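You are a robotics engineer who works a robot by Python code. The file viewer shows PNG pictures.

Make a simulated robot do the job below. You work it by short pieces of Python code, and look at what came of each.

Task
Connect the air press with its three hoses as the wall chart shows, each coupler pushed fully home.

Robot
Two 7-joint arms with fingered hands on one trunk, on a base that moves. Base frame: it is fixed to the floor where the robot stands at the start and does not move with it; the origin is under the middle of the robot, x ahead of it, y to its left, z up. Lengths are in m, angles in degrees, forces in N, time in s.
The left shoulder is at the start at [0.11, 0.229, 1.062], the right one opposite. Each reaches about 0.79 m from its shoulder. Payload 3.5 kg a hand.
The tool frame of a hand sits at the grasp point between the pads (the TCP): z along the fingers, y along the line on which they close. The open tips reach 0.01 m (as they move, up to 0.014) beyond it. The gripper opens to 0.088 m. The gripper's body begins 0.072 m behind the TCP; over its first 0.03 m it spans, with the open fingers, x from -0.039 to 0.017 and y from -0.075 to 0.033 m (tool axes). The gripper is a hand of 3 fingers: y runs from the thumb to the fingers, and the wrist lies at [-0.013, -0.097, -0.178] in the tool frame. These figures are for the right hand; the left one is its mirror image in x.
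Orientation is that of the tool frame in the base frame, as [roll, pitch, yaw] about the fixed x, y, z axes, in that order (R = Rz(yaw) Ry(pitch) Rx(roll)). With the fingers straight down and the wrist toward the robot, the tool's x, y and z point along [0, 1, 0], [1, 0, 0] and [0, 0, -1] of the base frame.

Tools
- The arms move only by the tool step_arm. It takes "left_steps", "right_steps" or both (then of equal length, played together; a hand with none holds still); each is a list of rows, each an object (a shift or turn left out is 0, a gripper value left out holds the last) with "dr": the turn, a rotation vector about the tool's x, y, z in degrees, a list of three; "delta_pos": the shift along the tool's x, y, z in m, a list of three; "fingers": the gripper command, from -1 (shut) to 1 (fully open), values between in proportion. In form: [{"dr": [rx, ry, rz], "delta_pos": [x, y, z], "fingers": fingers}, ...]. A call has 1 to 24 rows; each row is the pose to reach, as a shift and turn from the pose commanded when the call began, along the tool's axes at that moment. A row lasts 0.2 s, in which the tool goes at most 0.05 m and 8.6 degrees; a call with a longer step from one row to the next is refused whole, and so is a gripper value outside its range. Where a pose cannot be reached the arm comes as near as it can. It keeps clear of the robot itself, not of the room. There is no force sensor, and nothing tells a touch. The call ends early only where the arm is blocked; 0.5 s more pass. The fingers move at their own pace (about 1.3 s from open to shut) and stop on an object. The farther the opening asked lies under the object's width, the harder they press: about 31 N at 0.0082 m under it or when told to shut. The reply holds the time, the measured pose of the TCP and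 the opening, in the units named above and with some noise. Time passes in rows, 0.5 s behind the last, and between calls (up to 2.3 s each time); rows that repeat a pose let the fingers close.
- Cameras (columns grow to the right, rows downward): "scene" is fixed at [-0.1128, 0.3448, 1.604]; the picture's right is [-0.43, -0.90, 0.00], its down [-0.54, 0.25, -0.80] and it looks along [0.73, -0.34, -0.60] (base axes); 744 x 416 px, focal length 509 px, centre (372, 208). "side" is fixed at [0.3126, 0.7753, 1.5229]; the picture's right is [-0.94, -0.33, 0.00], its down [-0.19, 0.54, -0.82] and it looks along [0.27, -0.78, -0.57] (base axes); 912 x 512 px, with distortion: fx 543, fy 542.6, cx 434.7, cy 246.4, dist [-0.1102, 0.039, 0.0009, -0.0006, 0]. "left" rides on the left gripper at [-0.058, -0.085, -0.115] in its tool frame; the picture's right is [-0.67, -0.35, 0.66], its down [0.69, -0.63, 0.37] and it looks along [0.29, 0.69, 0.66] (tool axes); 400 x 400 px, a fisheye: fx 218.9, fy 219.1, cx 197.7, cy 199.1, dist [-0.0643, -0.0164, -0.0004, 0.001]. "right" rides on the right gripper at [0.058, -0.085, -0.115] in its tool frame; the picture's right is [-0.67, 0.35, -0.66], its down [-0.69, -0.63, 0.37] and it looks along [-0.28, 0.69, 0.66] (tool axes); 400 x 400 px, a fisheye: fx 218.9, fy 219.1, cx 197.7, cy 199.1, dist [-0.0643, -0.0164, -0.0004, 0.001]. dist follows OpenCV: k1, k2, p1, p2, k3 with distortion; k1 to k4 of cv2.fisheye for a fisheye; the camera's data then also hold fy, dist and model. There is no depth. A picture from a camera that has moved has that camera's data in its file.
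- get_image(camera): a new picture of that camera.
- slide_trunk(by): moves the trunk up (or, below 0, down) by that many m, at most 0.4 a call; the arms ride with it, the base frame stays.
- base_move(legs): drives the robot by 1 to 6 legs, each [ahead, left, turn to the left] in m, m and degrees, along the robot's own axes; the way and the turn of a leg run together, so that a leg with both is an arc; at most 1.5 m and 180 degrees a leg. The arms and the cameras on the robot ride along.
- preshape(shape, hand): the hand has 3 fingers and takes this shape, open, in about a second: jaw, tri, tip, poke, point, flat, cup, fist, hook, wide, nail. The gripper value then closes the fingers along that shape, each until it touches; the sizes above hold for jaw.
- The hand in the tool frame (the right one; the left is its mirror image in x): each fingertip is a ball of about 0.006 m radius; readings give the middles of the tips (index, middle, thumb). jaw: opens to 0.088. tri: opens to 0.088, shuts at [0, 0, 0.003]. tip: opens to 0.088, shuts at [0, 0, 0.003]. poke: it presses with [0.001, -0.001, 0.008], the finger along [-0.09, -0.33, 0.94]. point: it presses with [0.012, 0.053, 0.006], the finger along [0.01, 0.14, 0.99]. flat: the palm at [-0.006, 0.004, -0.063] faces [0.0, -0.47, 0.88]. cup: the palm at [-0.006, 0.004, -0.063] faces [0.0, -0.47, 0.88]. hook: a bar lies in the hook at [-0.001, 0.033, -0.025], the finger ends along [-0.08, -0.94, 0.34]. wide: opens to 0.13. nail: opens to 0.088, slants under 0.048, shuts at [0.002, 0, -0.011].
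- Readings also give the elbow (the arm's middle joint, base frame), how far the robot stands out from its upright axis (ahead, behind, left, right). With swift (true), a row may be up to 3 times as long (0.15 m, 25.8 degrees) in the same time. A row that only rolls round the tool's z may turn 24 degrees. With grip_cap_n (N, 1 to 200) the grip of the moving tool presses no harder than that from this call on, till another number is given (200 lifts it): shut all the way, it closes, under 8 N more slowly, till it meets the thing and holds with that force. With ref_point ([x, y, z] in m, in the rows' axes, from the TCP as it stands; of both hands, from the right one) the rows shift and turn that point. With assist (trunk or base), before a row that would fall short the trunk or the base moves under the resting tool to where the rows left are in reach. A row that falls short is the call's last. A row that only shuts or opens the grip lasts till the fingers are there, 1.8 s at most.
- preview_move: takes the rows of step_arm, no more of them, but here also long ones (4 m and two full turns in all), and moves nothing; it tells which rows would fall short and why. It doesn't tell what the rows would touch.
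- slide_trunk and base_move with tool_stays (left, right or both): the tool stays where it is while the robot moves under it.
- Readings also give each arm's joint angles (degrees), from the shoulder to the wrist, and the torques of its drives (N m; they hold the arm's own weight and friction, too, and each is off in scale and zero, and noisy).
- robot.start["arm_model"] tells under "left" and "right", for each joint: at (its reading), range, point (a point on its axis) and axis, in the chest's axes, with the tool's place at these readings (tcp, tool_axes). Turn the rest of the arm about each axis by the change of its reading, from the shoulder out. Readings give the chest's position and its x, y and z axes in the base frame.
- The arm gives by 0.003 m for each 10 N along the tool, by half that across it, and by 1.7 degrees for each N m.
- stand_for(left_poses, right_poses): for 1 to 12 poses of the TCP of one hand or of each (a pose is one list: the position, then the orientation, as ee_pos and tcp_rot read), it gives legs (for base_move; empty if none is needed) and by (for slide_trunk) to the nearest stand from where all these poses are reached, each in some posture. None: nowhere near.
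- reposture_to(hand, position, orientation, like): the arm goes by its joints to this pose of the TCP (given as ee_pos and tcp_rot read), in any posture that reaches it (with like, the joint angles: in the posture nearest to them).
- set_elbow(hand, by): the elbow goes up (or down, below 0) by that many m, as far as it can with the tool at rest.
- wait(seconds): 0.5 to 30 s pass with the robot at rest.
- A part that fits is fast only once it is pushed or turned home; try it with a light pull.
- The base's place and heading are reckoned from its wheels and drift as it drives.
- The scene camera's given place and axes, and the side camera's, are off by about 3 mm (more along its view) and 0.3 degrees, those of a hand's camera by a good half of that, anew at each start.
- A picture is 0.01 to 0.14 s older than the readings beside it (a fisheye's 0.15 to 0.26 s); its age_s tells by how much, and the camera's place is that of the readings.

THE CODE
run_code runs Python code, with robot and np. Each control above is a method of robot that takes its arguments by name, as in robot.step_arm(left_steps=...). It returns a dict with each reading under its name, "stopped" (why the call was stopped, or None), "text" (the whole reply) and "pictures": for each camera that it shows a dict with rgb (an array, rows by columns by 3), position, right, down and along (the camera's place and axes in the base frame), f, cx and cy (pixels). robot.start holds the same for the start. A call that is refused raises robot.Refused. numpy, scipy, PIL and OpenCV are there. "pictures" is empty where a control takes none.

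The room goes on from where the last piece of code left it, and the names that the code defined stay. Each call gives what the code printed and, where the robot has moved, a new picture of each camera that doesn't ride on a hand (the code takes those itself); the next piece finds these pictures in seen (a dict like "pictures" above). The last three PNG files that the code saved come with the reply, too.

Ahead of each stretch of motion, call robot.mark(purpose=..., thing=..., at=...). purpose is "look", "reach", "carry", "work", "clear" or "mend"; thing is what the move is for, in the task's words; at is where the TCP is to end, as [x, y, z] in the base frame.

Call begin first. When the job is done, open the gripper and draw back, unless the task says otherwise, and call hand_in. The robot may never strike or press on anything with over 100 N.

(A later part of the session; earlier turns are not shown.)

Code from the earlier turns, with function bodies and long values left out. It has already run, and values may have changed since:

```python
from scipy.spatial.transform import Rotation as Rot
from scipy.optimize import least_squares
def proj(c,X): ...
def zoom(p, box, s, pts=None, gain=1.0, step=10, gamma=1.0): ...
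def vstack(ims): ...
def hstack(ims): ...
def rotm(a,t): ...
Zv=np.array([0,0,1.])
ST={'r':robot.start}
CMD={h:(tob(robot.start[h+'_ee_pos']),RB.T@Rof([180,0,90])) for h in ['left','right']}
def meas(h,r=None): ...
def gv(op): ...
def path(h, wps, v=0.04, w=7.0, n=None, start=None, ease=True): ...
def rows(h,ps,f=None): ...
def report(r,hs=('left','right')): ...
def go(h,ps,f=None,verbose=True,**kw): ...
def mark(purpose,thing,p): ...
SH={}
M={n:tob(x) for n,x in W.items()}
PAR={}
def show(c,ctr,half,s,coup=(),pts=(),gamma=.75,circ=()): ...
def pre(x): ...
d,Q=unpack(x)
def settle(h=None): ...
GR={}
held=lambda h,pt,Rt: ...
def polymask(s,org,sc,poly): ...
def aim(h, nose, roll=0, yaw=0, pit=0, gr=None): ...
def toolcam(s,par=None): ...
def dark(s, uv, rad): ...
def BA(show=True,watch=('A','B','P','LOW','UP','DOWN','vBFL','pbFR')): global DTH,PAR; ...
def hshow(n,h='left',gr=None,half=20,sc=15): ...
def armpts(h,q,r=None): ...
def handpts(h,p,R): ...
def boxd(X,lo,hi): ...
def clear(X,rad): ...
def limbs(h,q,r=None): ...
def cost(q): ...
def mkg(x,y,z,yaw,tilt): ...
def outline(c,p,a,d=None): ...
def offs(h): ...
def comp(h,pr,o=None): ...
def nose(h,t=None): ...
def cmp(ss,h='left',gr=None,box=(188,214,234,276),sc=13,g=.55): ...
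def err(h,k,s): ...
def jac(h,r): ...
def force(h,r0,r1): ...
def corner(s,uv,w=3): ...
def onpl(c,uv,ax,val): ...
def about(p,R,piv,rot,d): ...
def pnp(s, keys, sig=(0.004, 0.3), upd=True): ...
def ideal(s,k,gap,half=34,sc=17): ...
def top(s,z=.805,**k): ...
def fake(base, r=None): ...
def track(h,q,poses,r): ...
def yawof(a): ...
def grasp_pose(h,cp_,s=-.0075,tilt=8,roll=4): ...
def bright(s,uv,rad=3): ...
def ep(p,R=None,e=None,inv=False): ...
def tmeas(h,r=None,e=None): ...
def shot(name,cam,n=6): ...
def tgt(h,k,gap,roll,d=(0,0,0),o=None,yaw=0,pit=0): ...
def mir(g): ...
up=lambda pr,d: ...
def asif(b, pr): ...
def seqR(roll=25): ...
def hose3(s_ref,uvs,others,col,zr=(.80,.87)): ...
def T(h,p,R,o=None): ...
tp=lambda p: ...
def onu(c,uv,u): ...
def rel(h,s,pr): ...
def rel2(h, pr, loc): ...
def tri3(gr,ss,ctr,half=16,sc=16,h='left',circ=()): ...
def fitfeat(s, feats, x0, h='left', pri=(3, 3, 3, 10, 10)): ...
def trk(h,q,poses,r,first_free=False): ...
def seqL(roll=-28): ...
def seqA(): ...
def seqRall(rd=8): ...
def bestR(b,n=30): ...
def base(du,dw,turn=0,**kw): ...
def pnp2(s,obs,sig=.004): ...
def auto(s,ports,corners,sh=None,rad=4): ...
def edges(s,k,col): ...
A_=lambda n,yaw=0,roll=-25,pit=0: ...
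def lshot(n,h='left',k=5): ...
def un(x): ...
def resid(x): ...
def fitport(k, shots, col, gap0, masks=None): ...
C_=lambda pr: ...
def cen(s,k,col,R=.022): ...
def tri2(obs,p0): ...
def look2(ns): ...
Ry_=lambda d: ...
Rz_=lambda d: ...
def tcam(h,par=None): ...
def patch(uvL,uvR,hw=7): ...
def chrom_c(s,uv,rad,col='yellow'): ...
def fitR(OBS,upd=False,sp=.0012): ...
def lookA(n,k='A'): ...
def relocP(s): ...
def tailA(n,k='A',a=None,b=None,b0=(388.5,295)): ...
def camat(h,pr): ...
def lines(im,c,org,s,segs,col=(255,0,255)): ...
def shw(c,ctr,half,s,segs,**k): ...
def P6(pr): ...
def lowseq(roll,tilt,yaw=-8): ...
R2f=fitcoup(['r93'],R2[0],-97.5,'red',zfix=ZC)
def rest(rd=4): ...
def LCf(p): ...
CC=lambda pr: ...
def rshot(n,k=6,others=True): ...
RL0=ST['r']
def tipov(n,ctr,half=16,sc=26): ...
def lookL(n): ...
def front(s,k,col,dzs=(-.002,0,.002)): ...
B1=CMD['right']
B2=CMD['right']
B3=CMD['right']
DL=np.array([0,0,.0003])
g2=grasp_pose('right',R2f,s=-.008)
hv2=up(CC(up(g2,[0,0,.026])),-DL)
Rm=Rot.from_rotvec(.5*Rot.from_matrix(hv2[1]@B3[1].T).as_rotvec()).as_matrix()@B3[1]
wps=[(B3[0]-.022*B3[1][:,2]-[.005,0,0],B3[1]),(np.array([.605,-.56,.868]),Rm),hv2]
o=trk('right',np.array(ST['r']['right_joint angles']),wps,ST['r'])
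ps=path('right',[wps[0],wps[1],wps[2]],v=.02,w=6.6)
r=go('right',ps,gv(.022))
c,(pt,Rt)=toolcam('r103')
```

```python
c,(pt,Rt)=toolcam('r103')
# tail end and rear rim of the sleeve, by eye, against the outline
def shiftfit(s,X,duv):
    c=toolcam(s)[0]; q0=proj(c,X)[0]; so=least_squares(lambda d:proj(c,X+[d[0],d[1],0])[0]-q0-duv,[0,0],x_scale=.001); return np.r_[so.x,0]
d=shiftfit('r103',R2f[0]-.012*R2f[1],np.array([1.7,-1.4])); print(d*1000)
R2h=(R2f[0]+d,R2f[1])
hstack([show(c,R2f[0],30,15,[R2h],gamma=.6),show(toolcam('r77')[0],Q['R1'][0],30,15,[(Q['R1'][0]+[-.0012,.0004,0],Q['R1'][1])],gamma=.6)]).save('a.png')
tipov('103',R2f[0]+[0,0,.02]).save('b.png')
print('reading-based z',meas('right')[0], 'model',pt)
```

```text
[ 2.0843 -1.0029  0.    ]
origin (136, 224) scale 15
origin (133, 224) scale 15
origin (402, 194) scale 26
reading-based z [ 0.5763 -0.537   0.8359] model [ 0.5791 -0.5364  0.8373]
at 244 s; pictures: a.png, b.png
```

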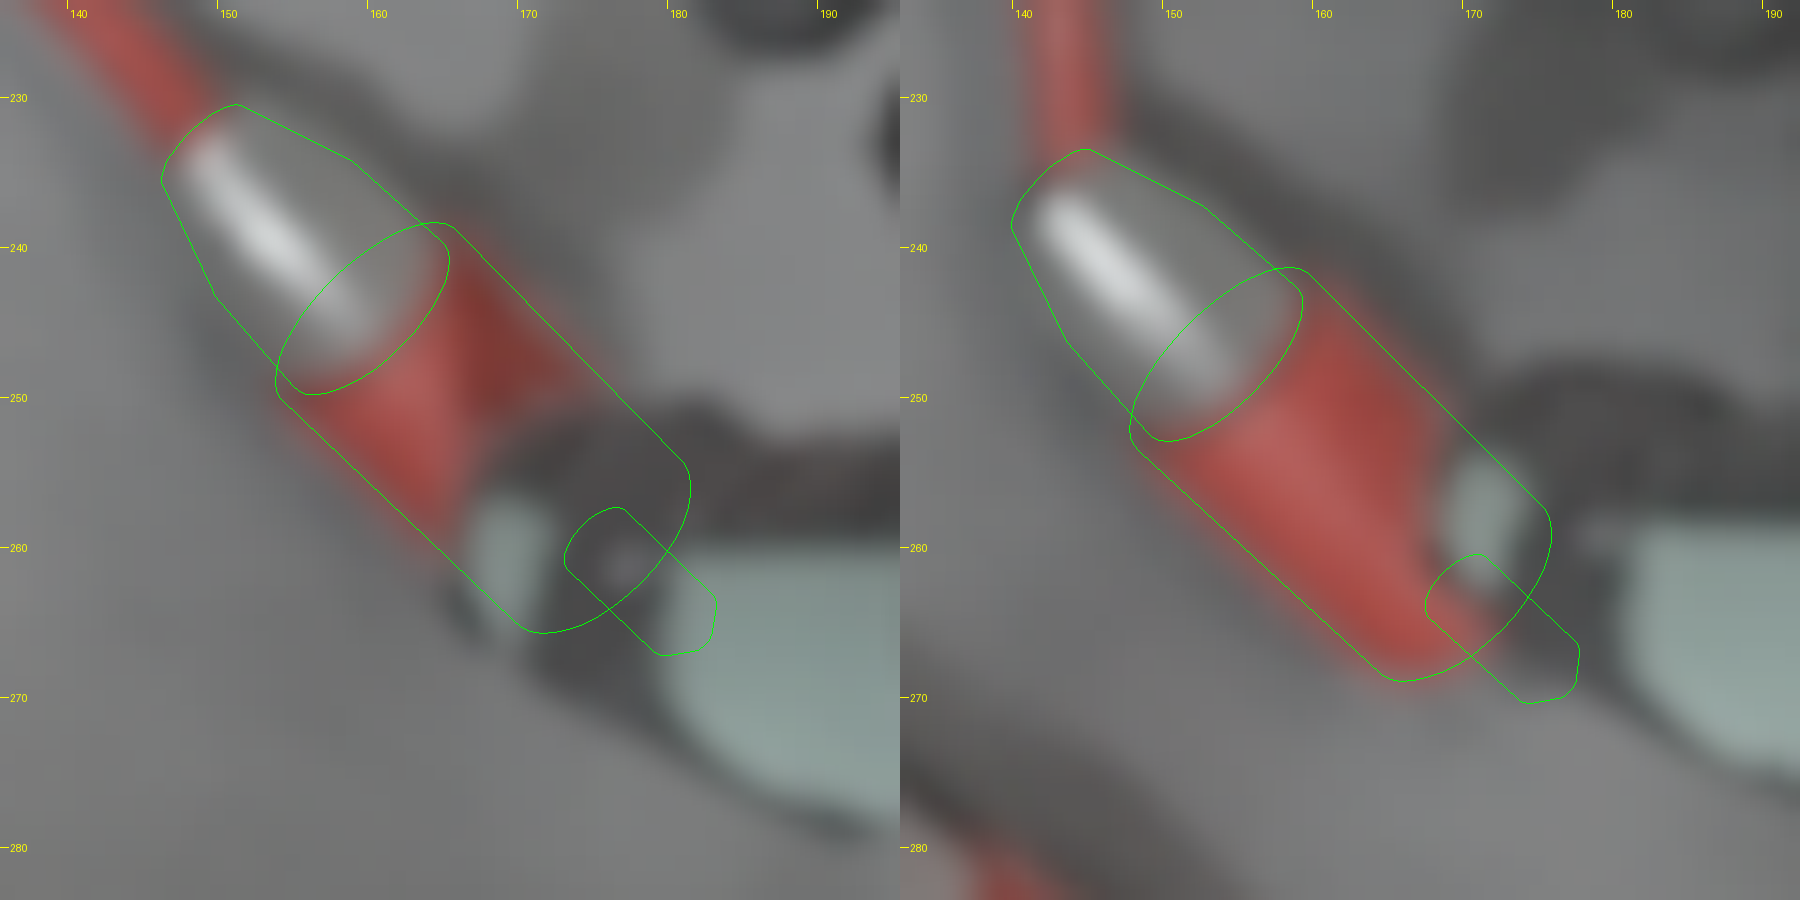

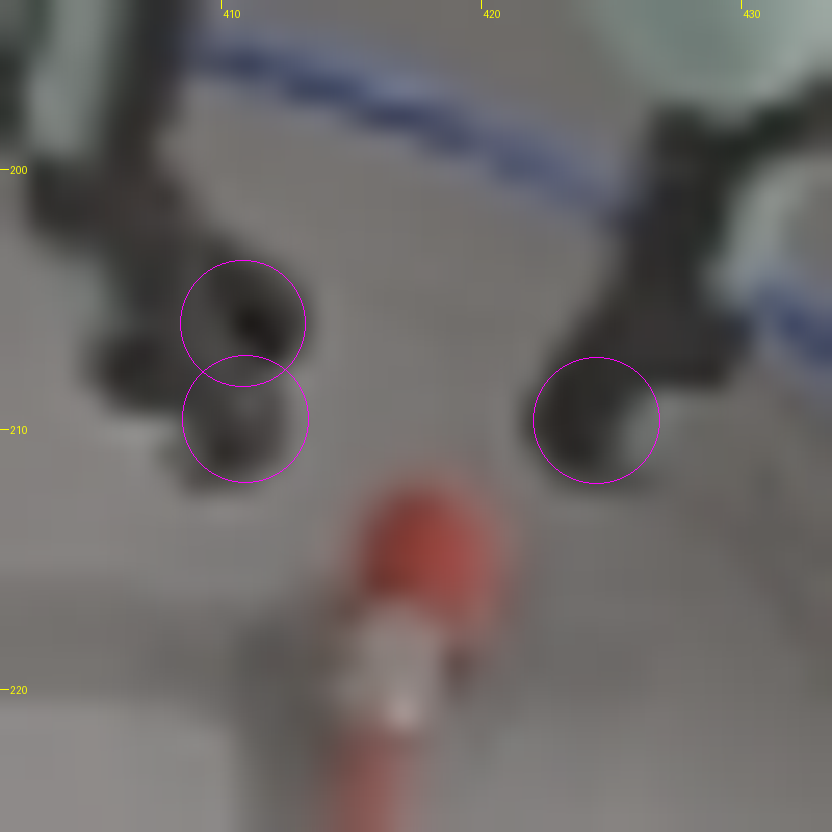

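```python
H0=CMD['right']
G0=(np.array([H0[0][0]+.0014,H0[0][1]-.0005,.8123]),H0[1])
r=go('right',path('right',[G0],v=.008),gv(.022)); settle(); report(ST['r'],['right'])
rshot('104',16)
GR['right']=mir(mkg(8,-.6,5.5,-2,7))
cmp(['r78','r104'],'right',box=(160,216,216,276),sc=15).save('a.png')
tipov('104',R2f[0]).save('b.png')
```

```text
right t 245.5 tcp [ 0.578  -0.5368  0.8109] err mm [-2.5 -0.8 -1.4] rot err [-0.1  0.3 -0.1] open 0.0225 
  q [39.0, 98.6, -37.2, 107.7, 71.2, -50.2, 57.9] elbow [ 0.201 -0.578  1.07 ] tq [6.94, 11.45, 5.12, -0.56, -0.29, 0.02, 0.15] 
  tips [[0.0047, 0.0155, 0.003], [-0.0098, 0.0178, 0.0033], [0.0, -0.0174, 0.0023]]
right t 246.0 tcp [ 0.5781 -0.5369  0.811 ] err mm [-2.4 -0.9 -1.3] rot err [-0.1  0.3 -0.1] open 0.0225 
  q [39.1, 98.6, -37.2, 107.7, 71.2, -50.2, 57.9] elbow [ 0.201 -0.578  1.07 ] tq [6.91, 11.97, 5.56, -0.66, -0.32, 0.17, 0.13] 
  tips [[0.0047, 0.0155, 0.003], [-0.0098, 0.0178, 0.0033], [0.0, -0.0174, 0.0023]]
origin (402, 201) scale 26
at 246 s; pictures: scene, side, a.png, b.png
```

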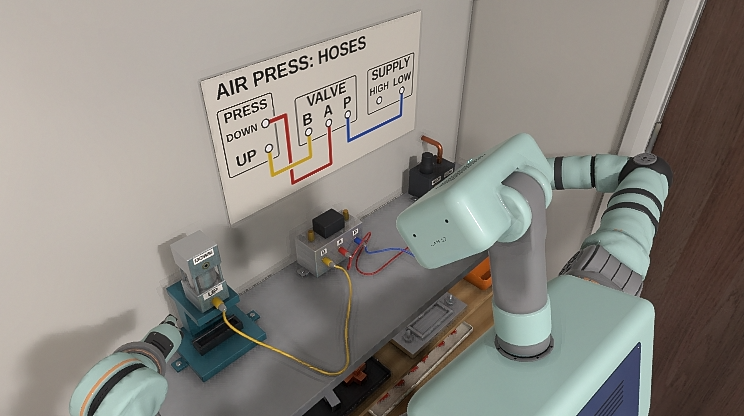

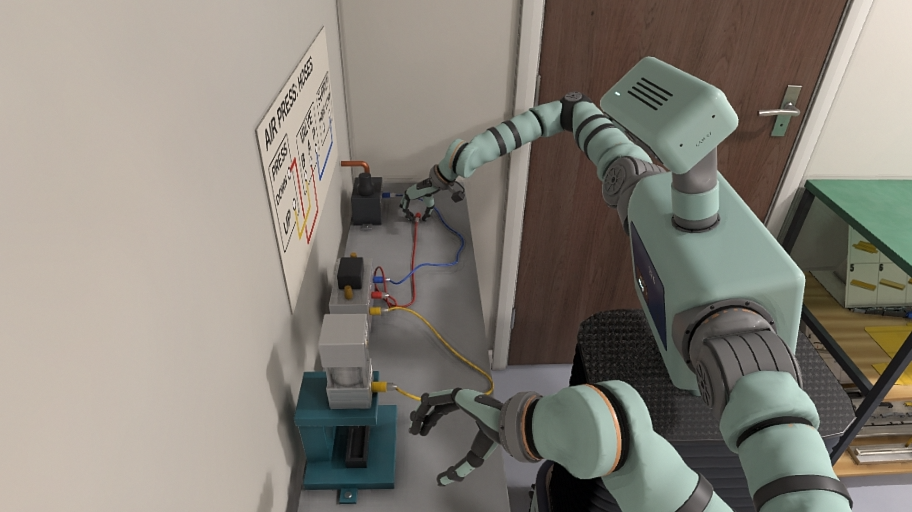

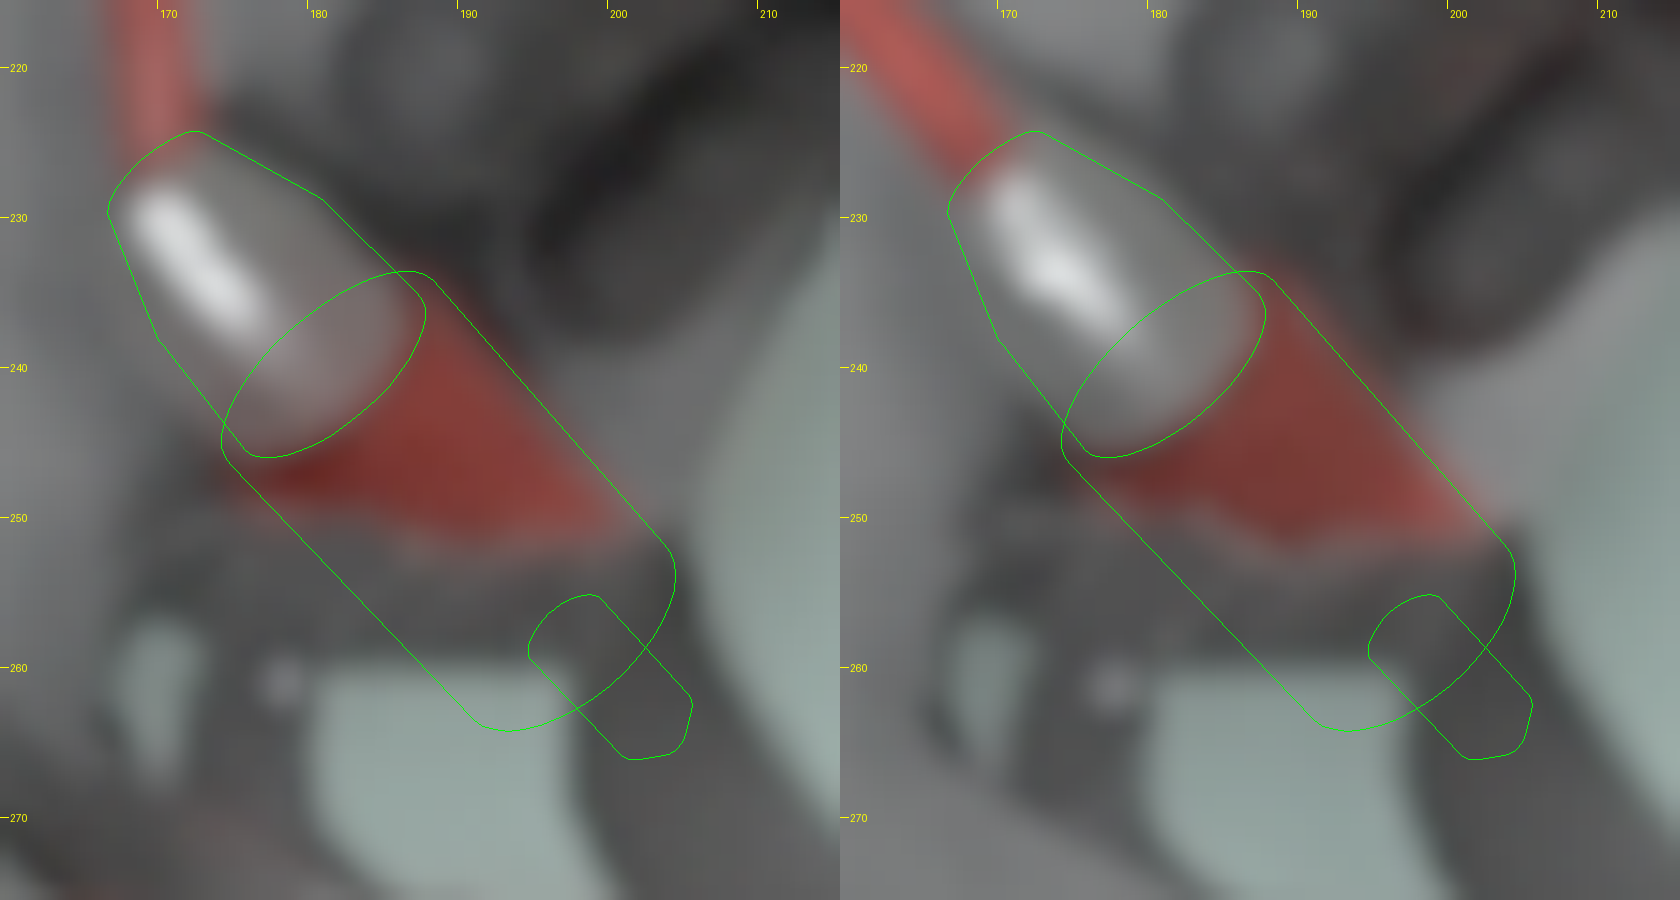

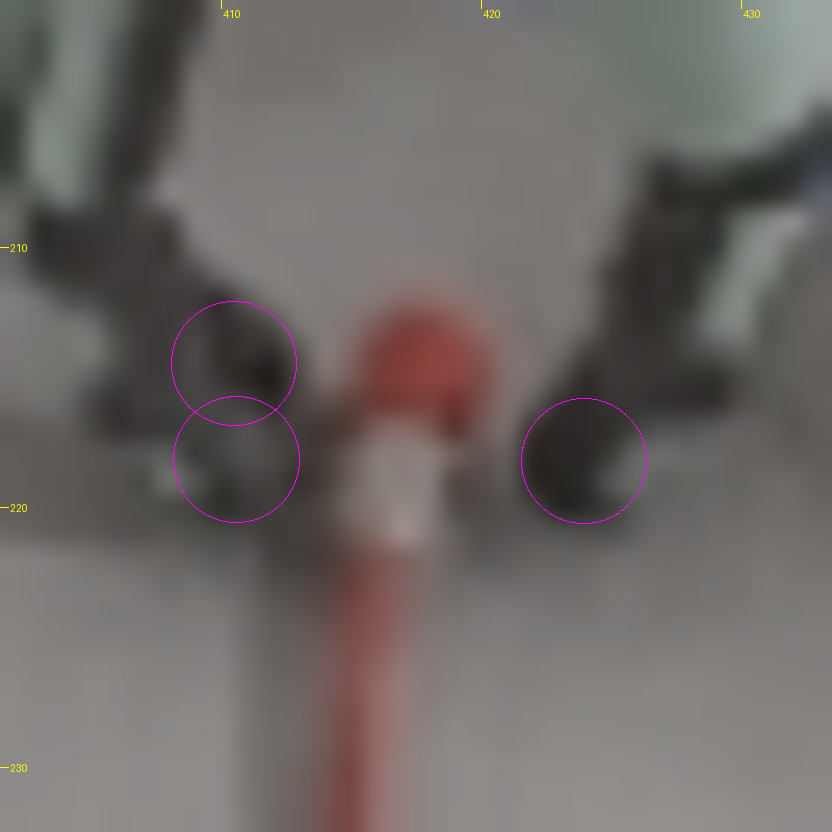

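```python
G0=CMD['right']
r=go('right',[G0],-1,grip_cap_n=5)
rshot('105',6,False)
mark('carry','red hose, second coupler to press DOWN',M['DOWN']-[.018,0,0])
r=go('right',[up(G0,[0,0,z]) for z in(.003,.009,.016)],-1); settle(); report(ST['r'],['right'])
rshot('106',12,False)
cmp(['r80','r106'],'right',box=(160,216,216,276),sc=14).save('a.png')
wps=[up(G0,[0,-.02,.05]),(np.array([.575,-.645,.975]),G0[1])]
o=trk('right',np.array(ST['r']['right_joint angles']),wps,ST['r']); print({k:np.round(v,3) for k,v in o.items()}, armpts('right',o['Q'][-1])[2][3])
```

```text
right t 247.1 tcp [ 0.5782 -0.5368  0.8113] err mm [-2.4 -0.8 -1. ] rot err [-0.1  0.3 -0.1] open 0.0086 
  q [39.1, 98.6, -37.1, 107.7, 71.2, -50.3, 57.9] elbow [ 0.201 -0.578  1.07 ] tq [6.13, 11.93, 5.04, -0.32, -0.28, 0.14, 0.07] 
  tips [[0.0047, 0.0096, 0.0029], [-0.0095, 0.0108, 0.0041], [-0.0001, -0.013, 0.0032]]
right t 248.2 tcp [ 0.5787 -0.5376  0.8285] err mm [-1.8 -1.6  0.2] rot err [-0.1  0.3 -0.1] open 0.0071 
  q [40.1, 100.2, -36.5, 108.0, 74.4, -51.1, 56.7] elbow [ 0.201 -0.578  1.081] tq [7.23, 11.67, 5.53, -0.92, -0.29, 0.14, 0.1] 
  tips [[0.0052, 0.009, 0.0039], [-0.0095, 0.0088, 0.0046], [0.001, -0.012, 0.0027]]
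right t 248.7 tcp [ 0.5787 -0.5376  0.8281] err mm [-1.8 -1.6 -0.2] rot err [-0.1  0.3 -0.1] open 0.0071 
  q [40.1, 100.2, -36.5, 108.0, 74.4, -51.2, 56.7] elbow [ 0.201 -0.578  1.081] tq [7.09, 11.6, 5.32, -0.76, -0.36, 0.17, 0.1] 
  tips [[0.0052, 0.009, 0.0039], [-0.0095, 0.0088, 0.0046], [0.001, -0.012, 0.0027]]
{'margin': np.float64(37.495), 'clear': np.float64(0.085), 'err': np.float64(0.0), 'step': np.float64(11.607), 'Q': array([[ 42.04 , 103.355, -35.573, 105.152,  82.8  , -50.805,  49.358],
       [ 48.042, 109.022, -31.029,  85.233, 113.787, -60.065,  19.584]])} [ 0.1855 -0.5708  1.1269]
at 249 s; pictures: scene, side, a.png
```

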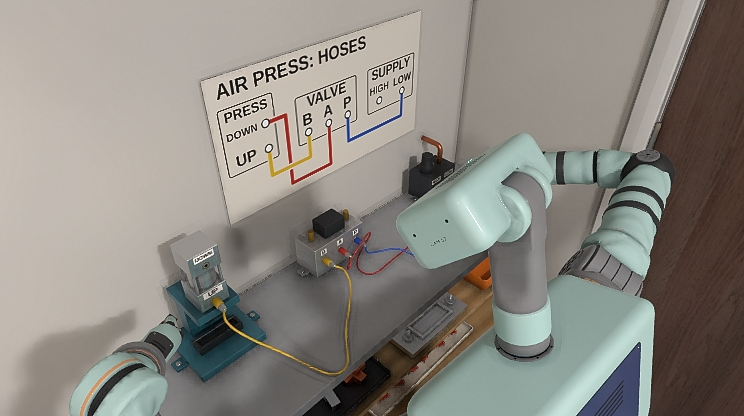

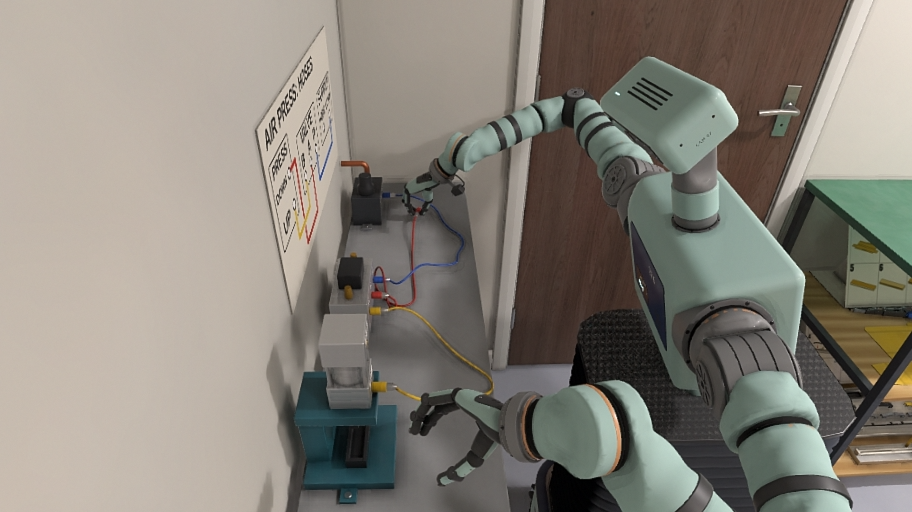

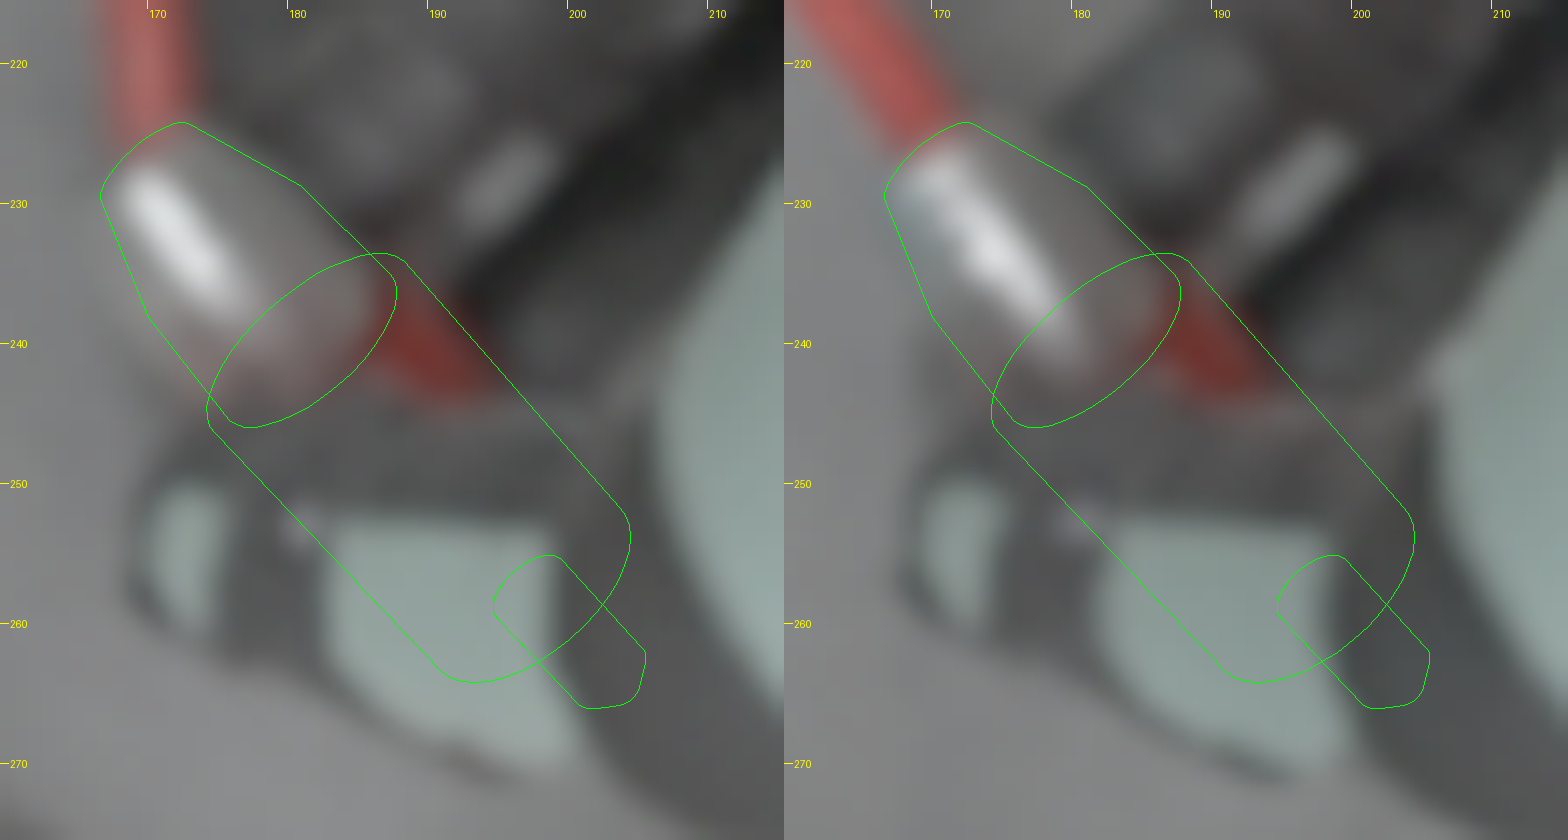

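```python
Rp=rotm(np.cross(R2f[1],Zv),np.radians(12))@G0[1]
wps=[up(G0,[0,-.015,.05]),(np.array([.575,-.645,.975]),Rp)]
print(nose('right',wps[1]))
ps=path('right',wps,v=.022); print(len(ps))
r=go('right',ps,-1); settle(); report(ST['r'],['right'])
rshot('107',8)
cmp(['r106','r107'],'right',box=(160,216,216,276),sc=14).save('a.png')
hstack([zoom(SH['s107'],(350,150,490,330),5,gamma=.8,step=20),zoom(SH['c107'],(310,180,460,300),7,gamma=.8,step=20)]).save('b.png')
```

```text
(array([ 0.5706, -0.6731,  0.9769]), array([-98.9135,  12.8517]))
11
right t 251.4 tcp [ 0.5738 -0.6474  0.9736] err mm [-1.2 -2.4 -1.4] rot err [-0.2  0.  -0.1] open 0.007 
  q [47.6, 110.1, -30.4, 92.2, 98.4, -61.5, 27.7] elbow [ 0.179 -0.569  1.131] tq [6.02, 12.89, 5.14, -1.34, -0.39, 0.24, 0.1] 
  tips [[0.0047, 0.0088, 0.0028], [-0.0095, 0.0088, 0.0046], [-0.0007, -0.0116, 0.0024]]
right t 251.9 tcp [ 0.5738 -0.6474  0.9735] err mm [-1.2 -2.4 -1.5] rot err [-0.2  0.  -0.1] open 0.007 
  q [47.5, 110.1, -30.5, 92.3, 98.3, -61.5, 27.7] elbow [ 0.179 -0.569  1.131] tq [6.33, 12.32, 5.49, -1.78, -0.33, 0.25, 0.11] 
  tips [[0.0047, 0.0088, 0.0028], [-0.0095, 0.0088, 0.0046], [-0.0007, -0.0116, 0.0024]]
at 252 s; pictures: scene, side, a.png, b.png
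```

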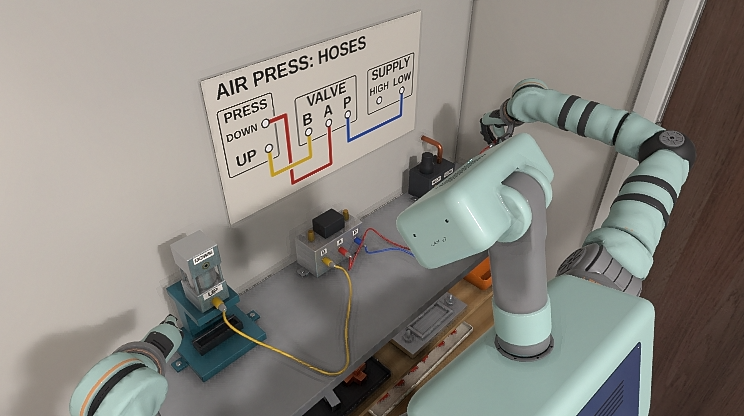

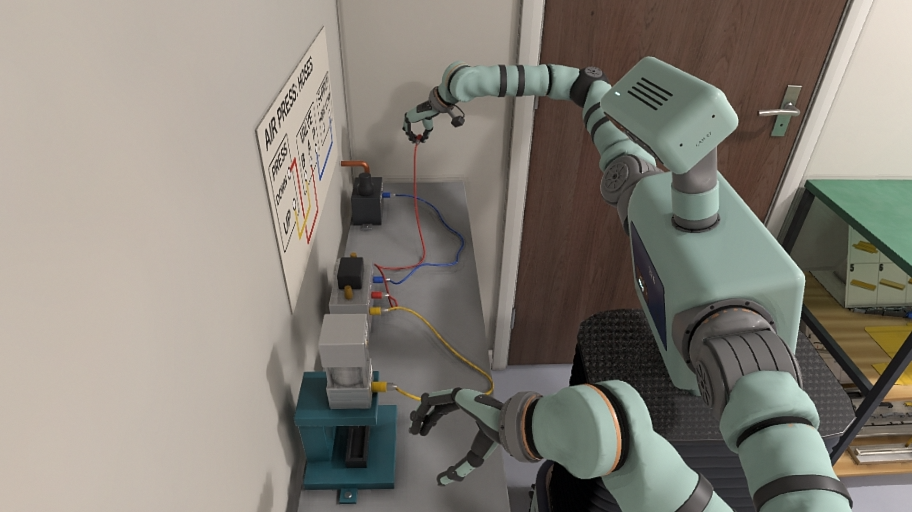

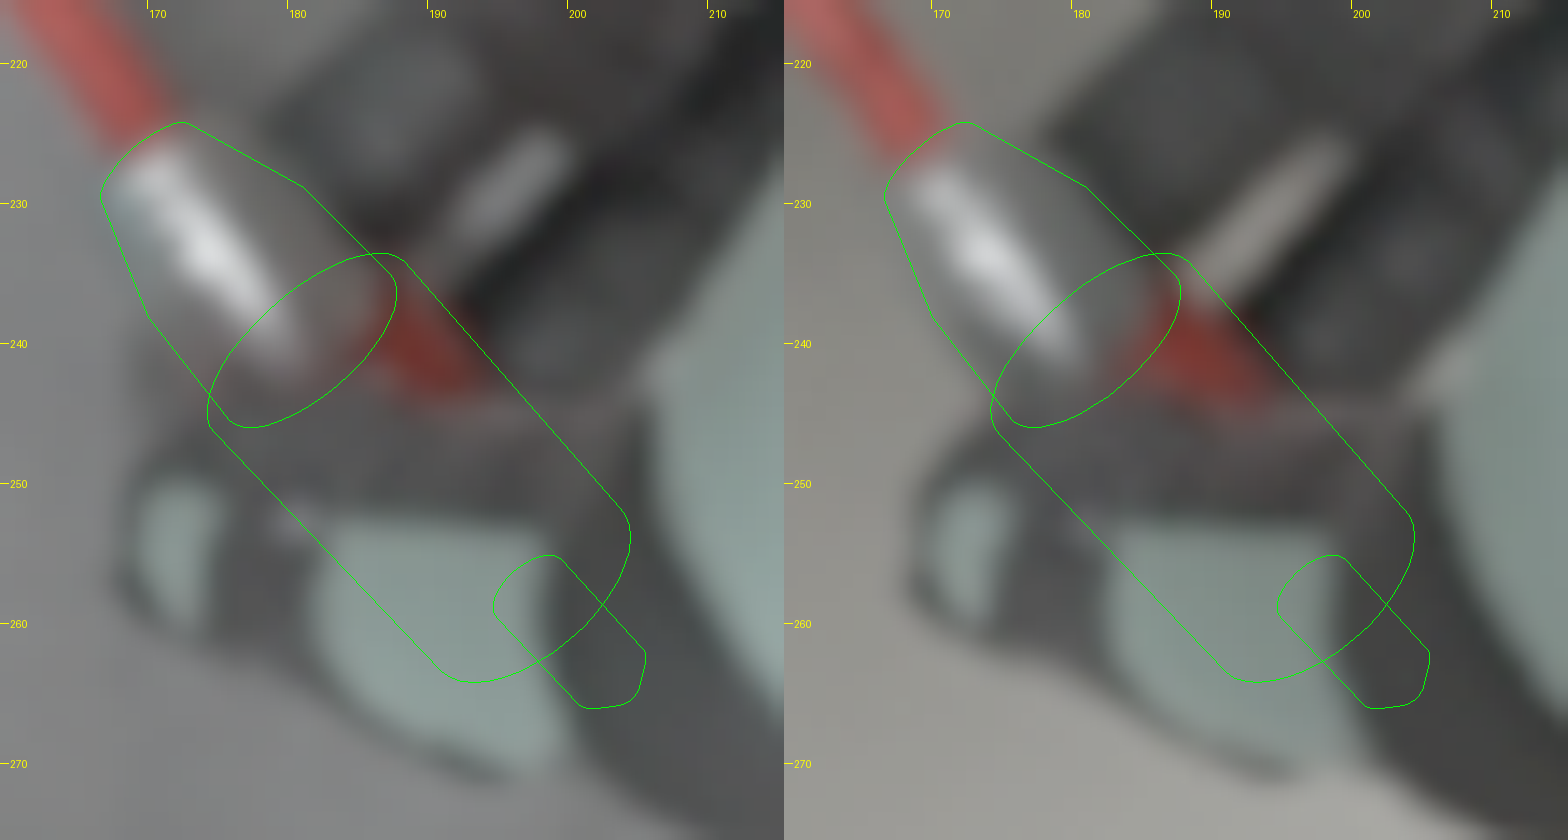

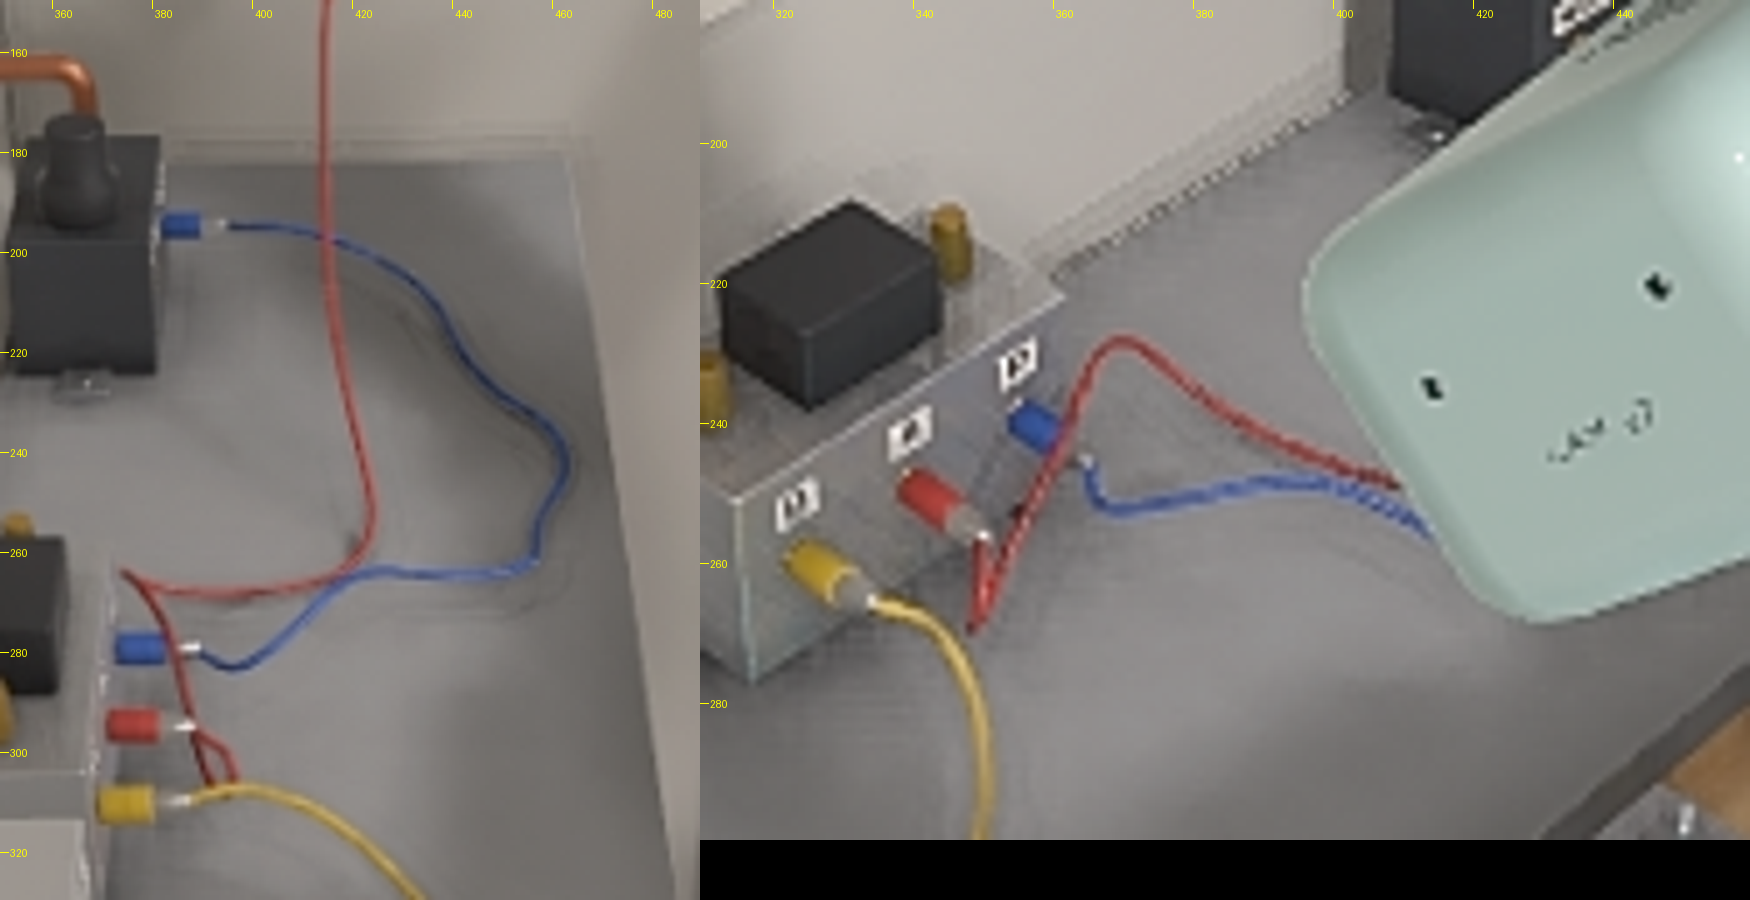

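```python
GR['right']=mir(mkg(8,-.5,6.2,-2,7)); DL=np.zeros(3); RD=18
wps=[aim('right',np.array([.58,-.47,1.0]),8,-72,6),aim('right',np.array([.585,-.2,1.025]),12,-35),aim('right',np.array([.60,.06,1.03]),RD,-5),aim('right',M['DOWN']+[-.021,0,0],RD,0)]
wps=[CC(w_) for w_ in wps]
o=trk('right',np.array(ST['r']['right_joint angles']),wps,ST['r']); print({k:np.round(v,3) for k,v in o.items()})
ps=path('right',wps,v=.037,w=6); print(len(ps)); print(robot.preview_move(right_steps=rows('right',ps[:24]))['text'])
print(np.array([nose('right',p)[0] for p in ps]).round(3))
XL,rl=limbs('left',np.array(ST['r']['left_joint angles'])); XR,rr=limbs('right',o['Q'][-1])
print((np.linalg.norm(XL[:,None]-XR[None],axis=2)-rl[:,None]-rr[None]).min())
```

```text
{'margin': np.float64(22.591), 'clear': np.float64(0.116), 'err': np.float64(0.0), 'step': np.float64(8.794), 'Q': array([[ 52.907, 109.062, -22.91 , 115.351, 108.259, -60.378,  25.935],
       [ 82.853,  68.829, -31.173, 119.347, 113.441, -82.276,  31.745],
       [ 97.136,  27.264, -40.569,  91.523, 108.871, -78.312,  10.067],
       [101.105,  16.767, -40.685,  75.027, 110.836, -78.283,  -1.82 ]])}
23
every row is in reach
right fingertips at the last pose, as now bent (base frame): [[0.503, 0.322, 1.028], [0.517, 0.327, 1.029], [0.516, 0.305, 1.023]]
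[[ 0.571 -0.666  0.977]
 [ 0.572 -0.644  0.98 ]
 [ 0.574 -0.607  0.985]
 [ 0.576 -0.57   0.989]
 [ 0.577 -0.533  0.993]
 [ 0.579 -0.495  0.998]
 [ 0.58  -0.457  1.002]
 [ 0.581 -0.419  1.006]
 [ 0.581 -0.381  1.01 ]
 [ 0.582 -0.342  1.015]
 [ 0.582 -0.304  1.019]
 [ 0.582 -0.264  1.022]
 [ 0.583 -0.225  1.024]
 [ 0.584 -0.186  1.026]
 [ 0.585 -0.146  1.027]
 [ 0.587 -0.106  1.028]
 [ 0.589 -0.066  1.029]
 [ 0.591 -0.026  1.029]
 [ 0.593  0.013  1.03 ]
 [ 0.596  0.051  1.03 ]
 [ 0.604  0.088  1.029]
 [ 0.614  0.11   1.026]
 [ 0.617  0.117  1.025]]
0.011213110055926508
at 252 s; pictures: scene, side
```

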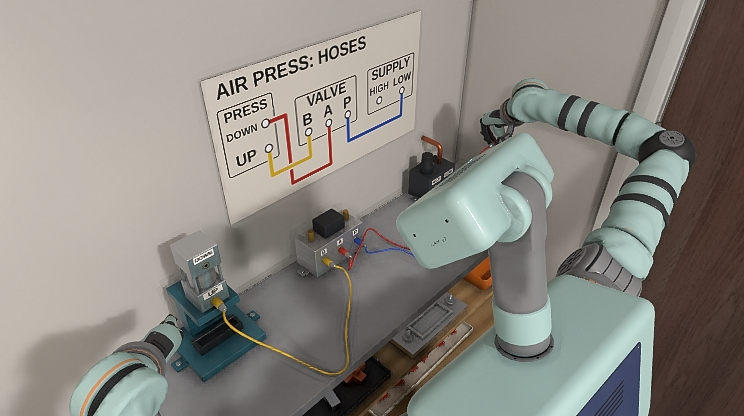

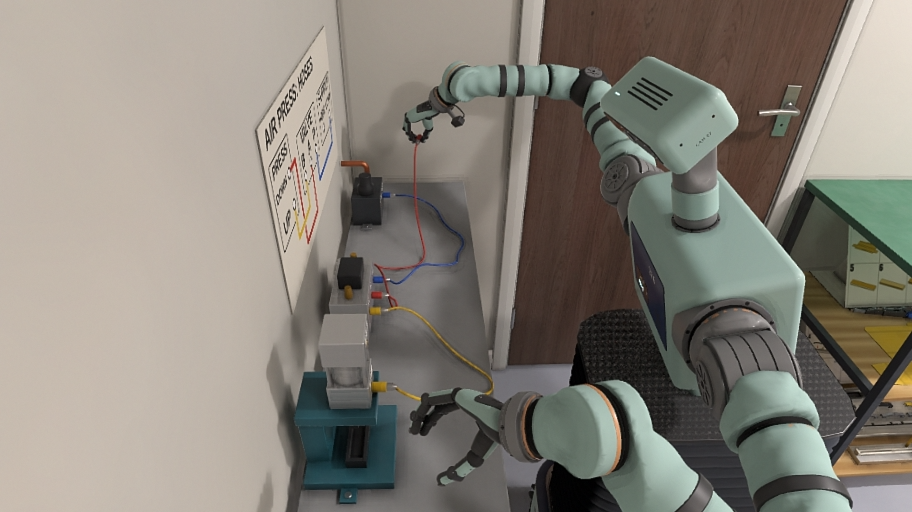

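```python
mark('carry','red hose, second coupler to press DOWN',M['DOWN']-[.018,0,0])
r=go('right',ps,-1); settle(); report(ST['r'],['right']); RD0=ST['r']
rshot('108',16); shot('l108','left',12); PAR['shotl108']=PAR['shotl95']
c,(pt,Rt)=toolcam('r108'); cp_=held('right',pt,Rt)
ctr=M['DOWN']-[.03,0,0]
vstack([hstack([cmp(['r108'],'right',box=(160,216,216,276),sc=13),show(toolcam('s108')[0],ctr,32,12,[cp_],gamma=.7,circ=[(M['DOWN'],.007)])]),hstack([show(toolcam('c108')[0],ctr,26,15,[cp_],gamma=.7,circ=[(M['DOWN'],.007)]),show(toolcam('l108')[0],ctr,30,13,[cp_],gamma=.7,circ=[(M['DOWN'],.007)])])]).save('a.png')
zoom(SH['r108'],(0,0,400,400),4,gamma=.65,step=20,pts=[proj(c,v)[0]-.5 for v in M.values()]).save('b.png')
```

```text
right t 257.0 tcp [0.5892 0.1149 1.0266] err mm [ 0.6 -0.5 -3.1] rot err [-0.2  0.2 -0.1] open 0.0072 
  q [102.1, 18.6, -42.6, 76.5, 111.9, -76.5, -1.3] elbow [ 0.467 -0.265  1.042] tq [15.17, 5.08, 4.77, 1.33, -0.07, 0.55, 0.14] 
  tips [[0.0047, 0.0088, 0.0028], [-0.0103, 0.008, 0.0031], [0.0013, -0.0105, 0.002]]
right t 257.5 tcp [0.5893 0.1156 1.0277] err mm [ 0.8  0.2 -2. ] rot err [-0.1  0.1 -0.3] open 0.0072 
  q [102.1, 18.5, -42.6, 76.3, 111.9, -76.5, -1.4] elbow [ 0.467 -0.265  1.042] tq [15.01, 5.23, 4.73, 1.25, 0.0, 0.44, 0.12] 
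  tips [[0.0047, 0.0088, 0.0028], [-0.0103, 0.008, 0.0031], [0.0013, -0.0105, 0.002]]
origin (358, 312) scale 12
origin (189, 248) scale 15
origin (127, 107) scale 13
at 257 s; pictures: scene, side, a.png, b.png
```

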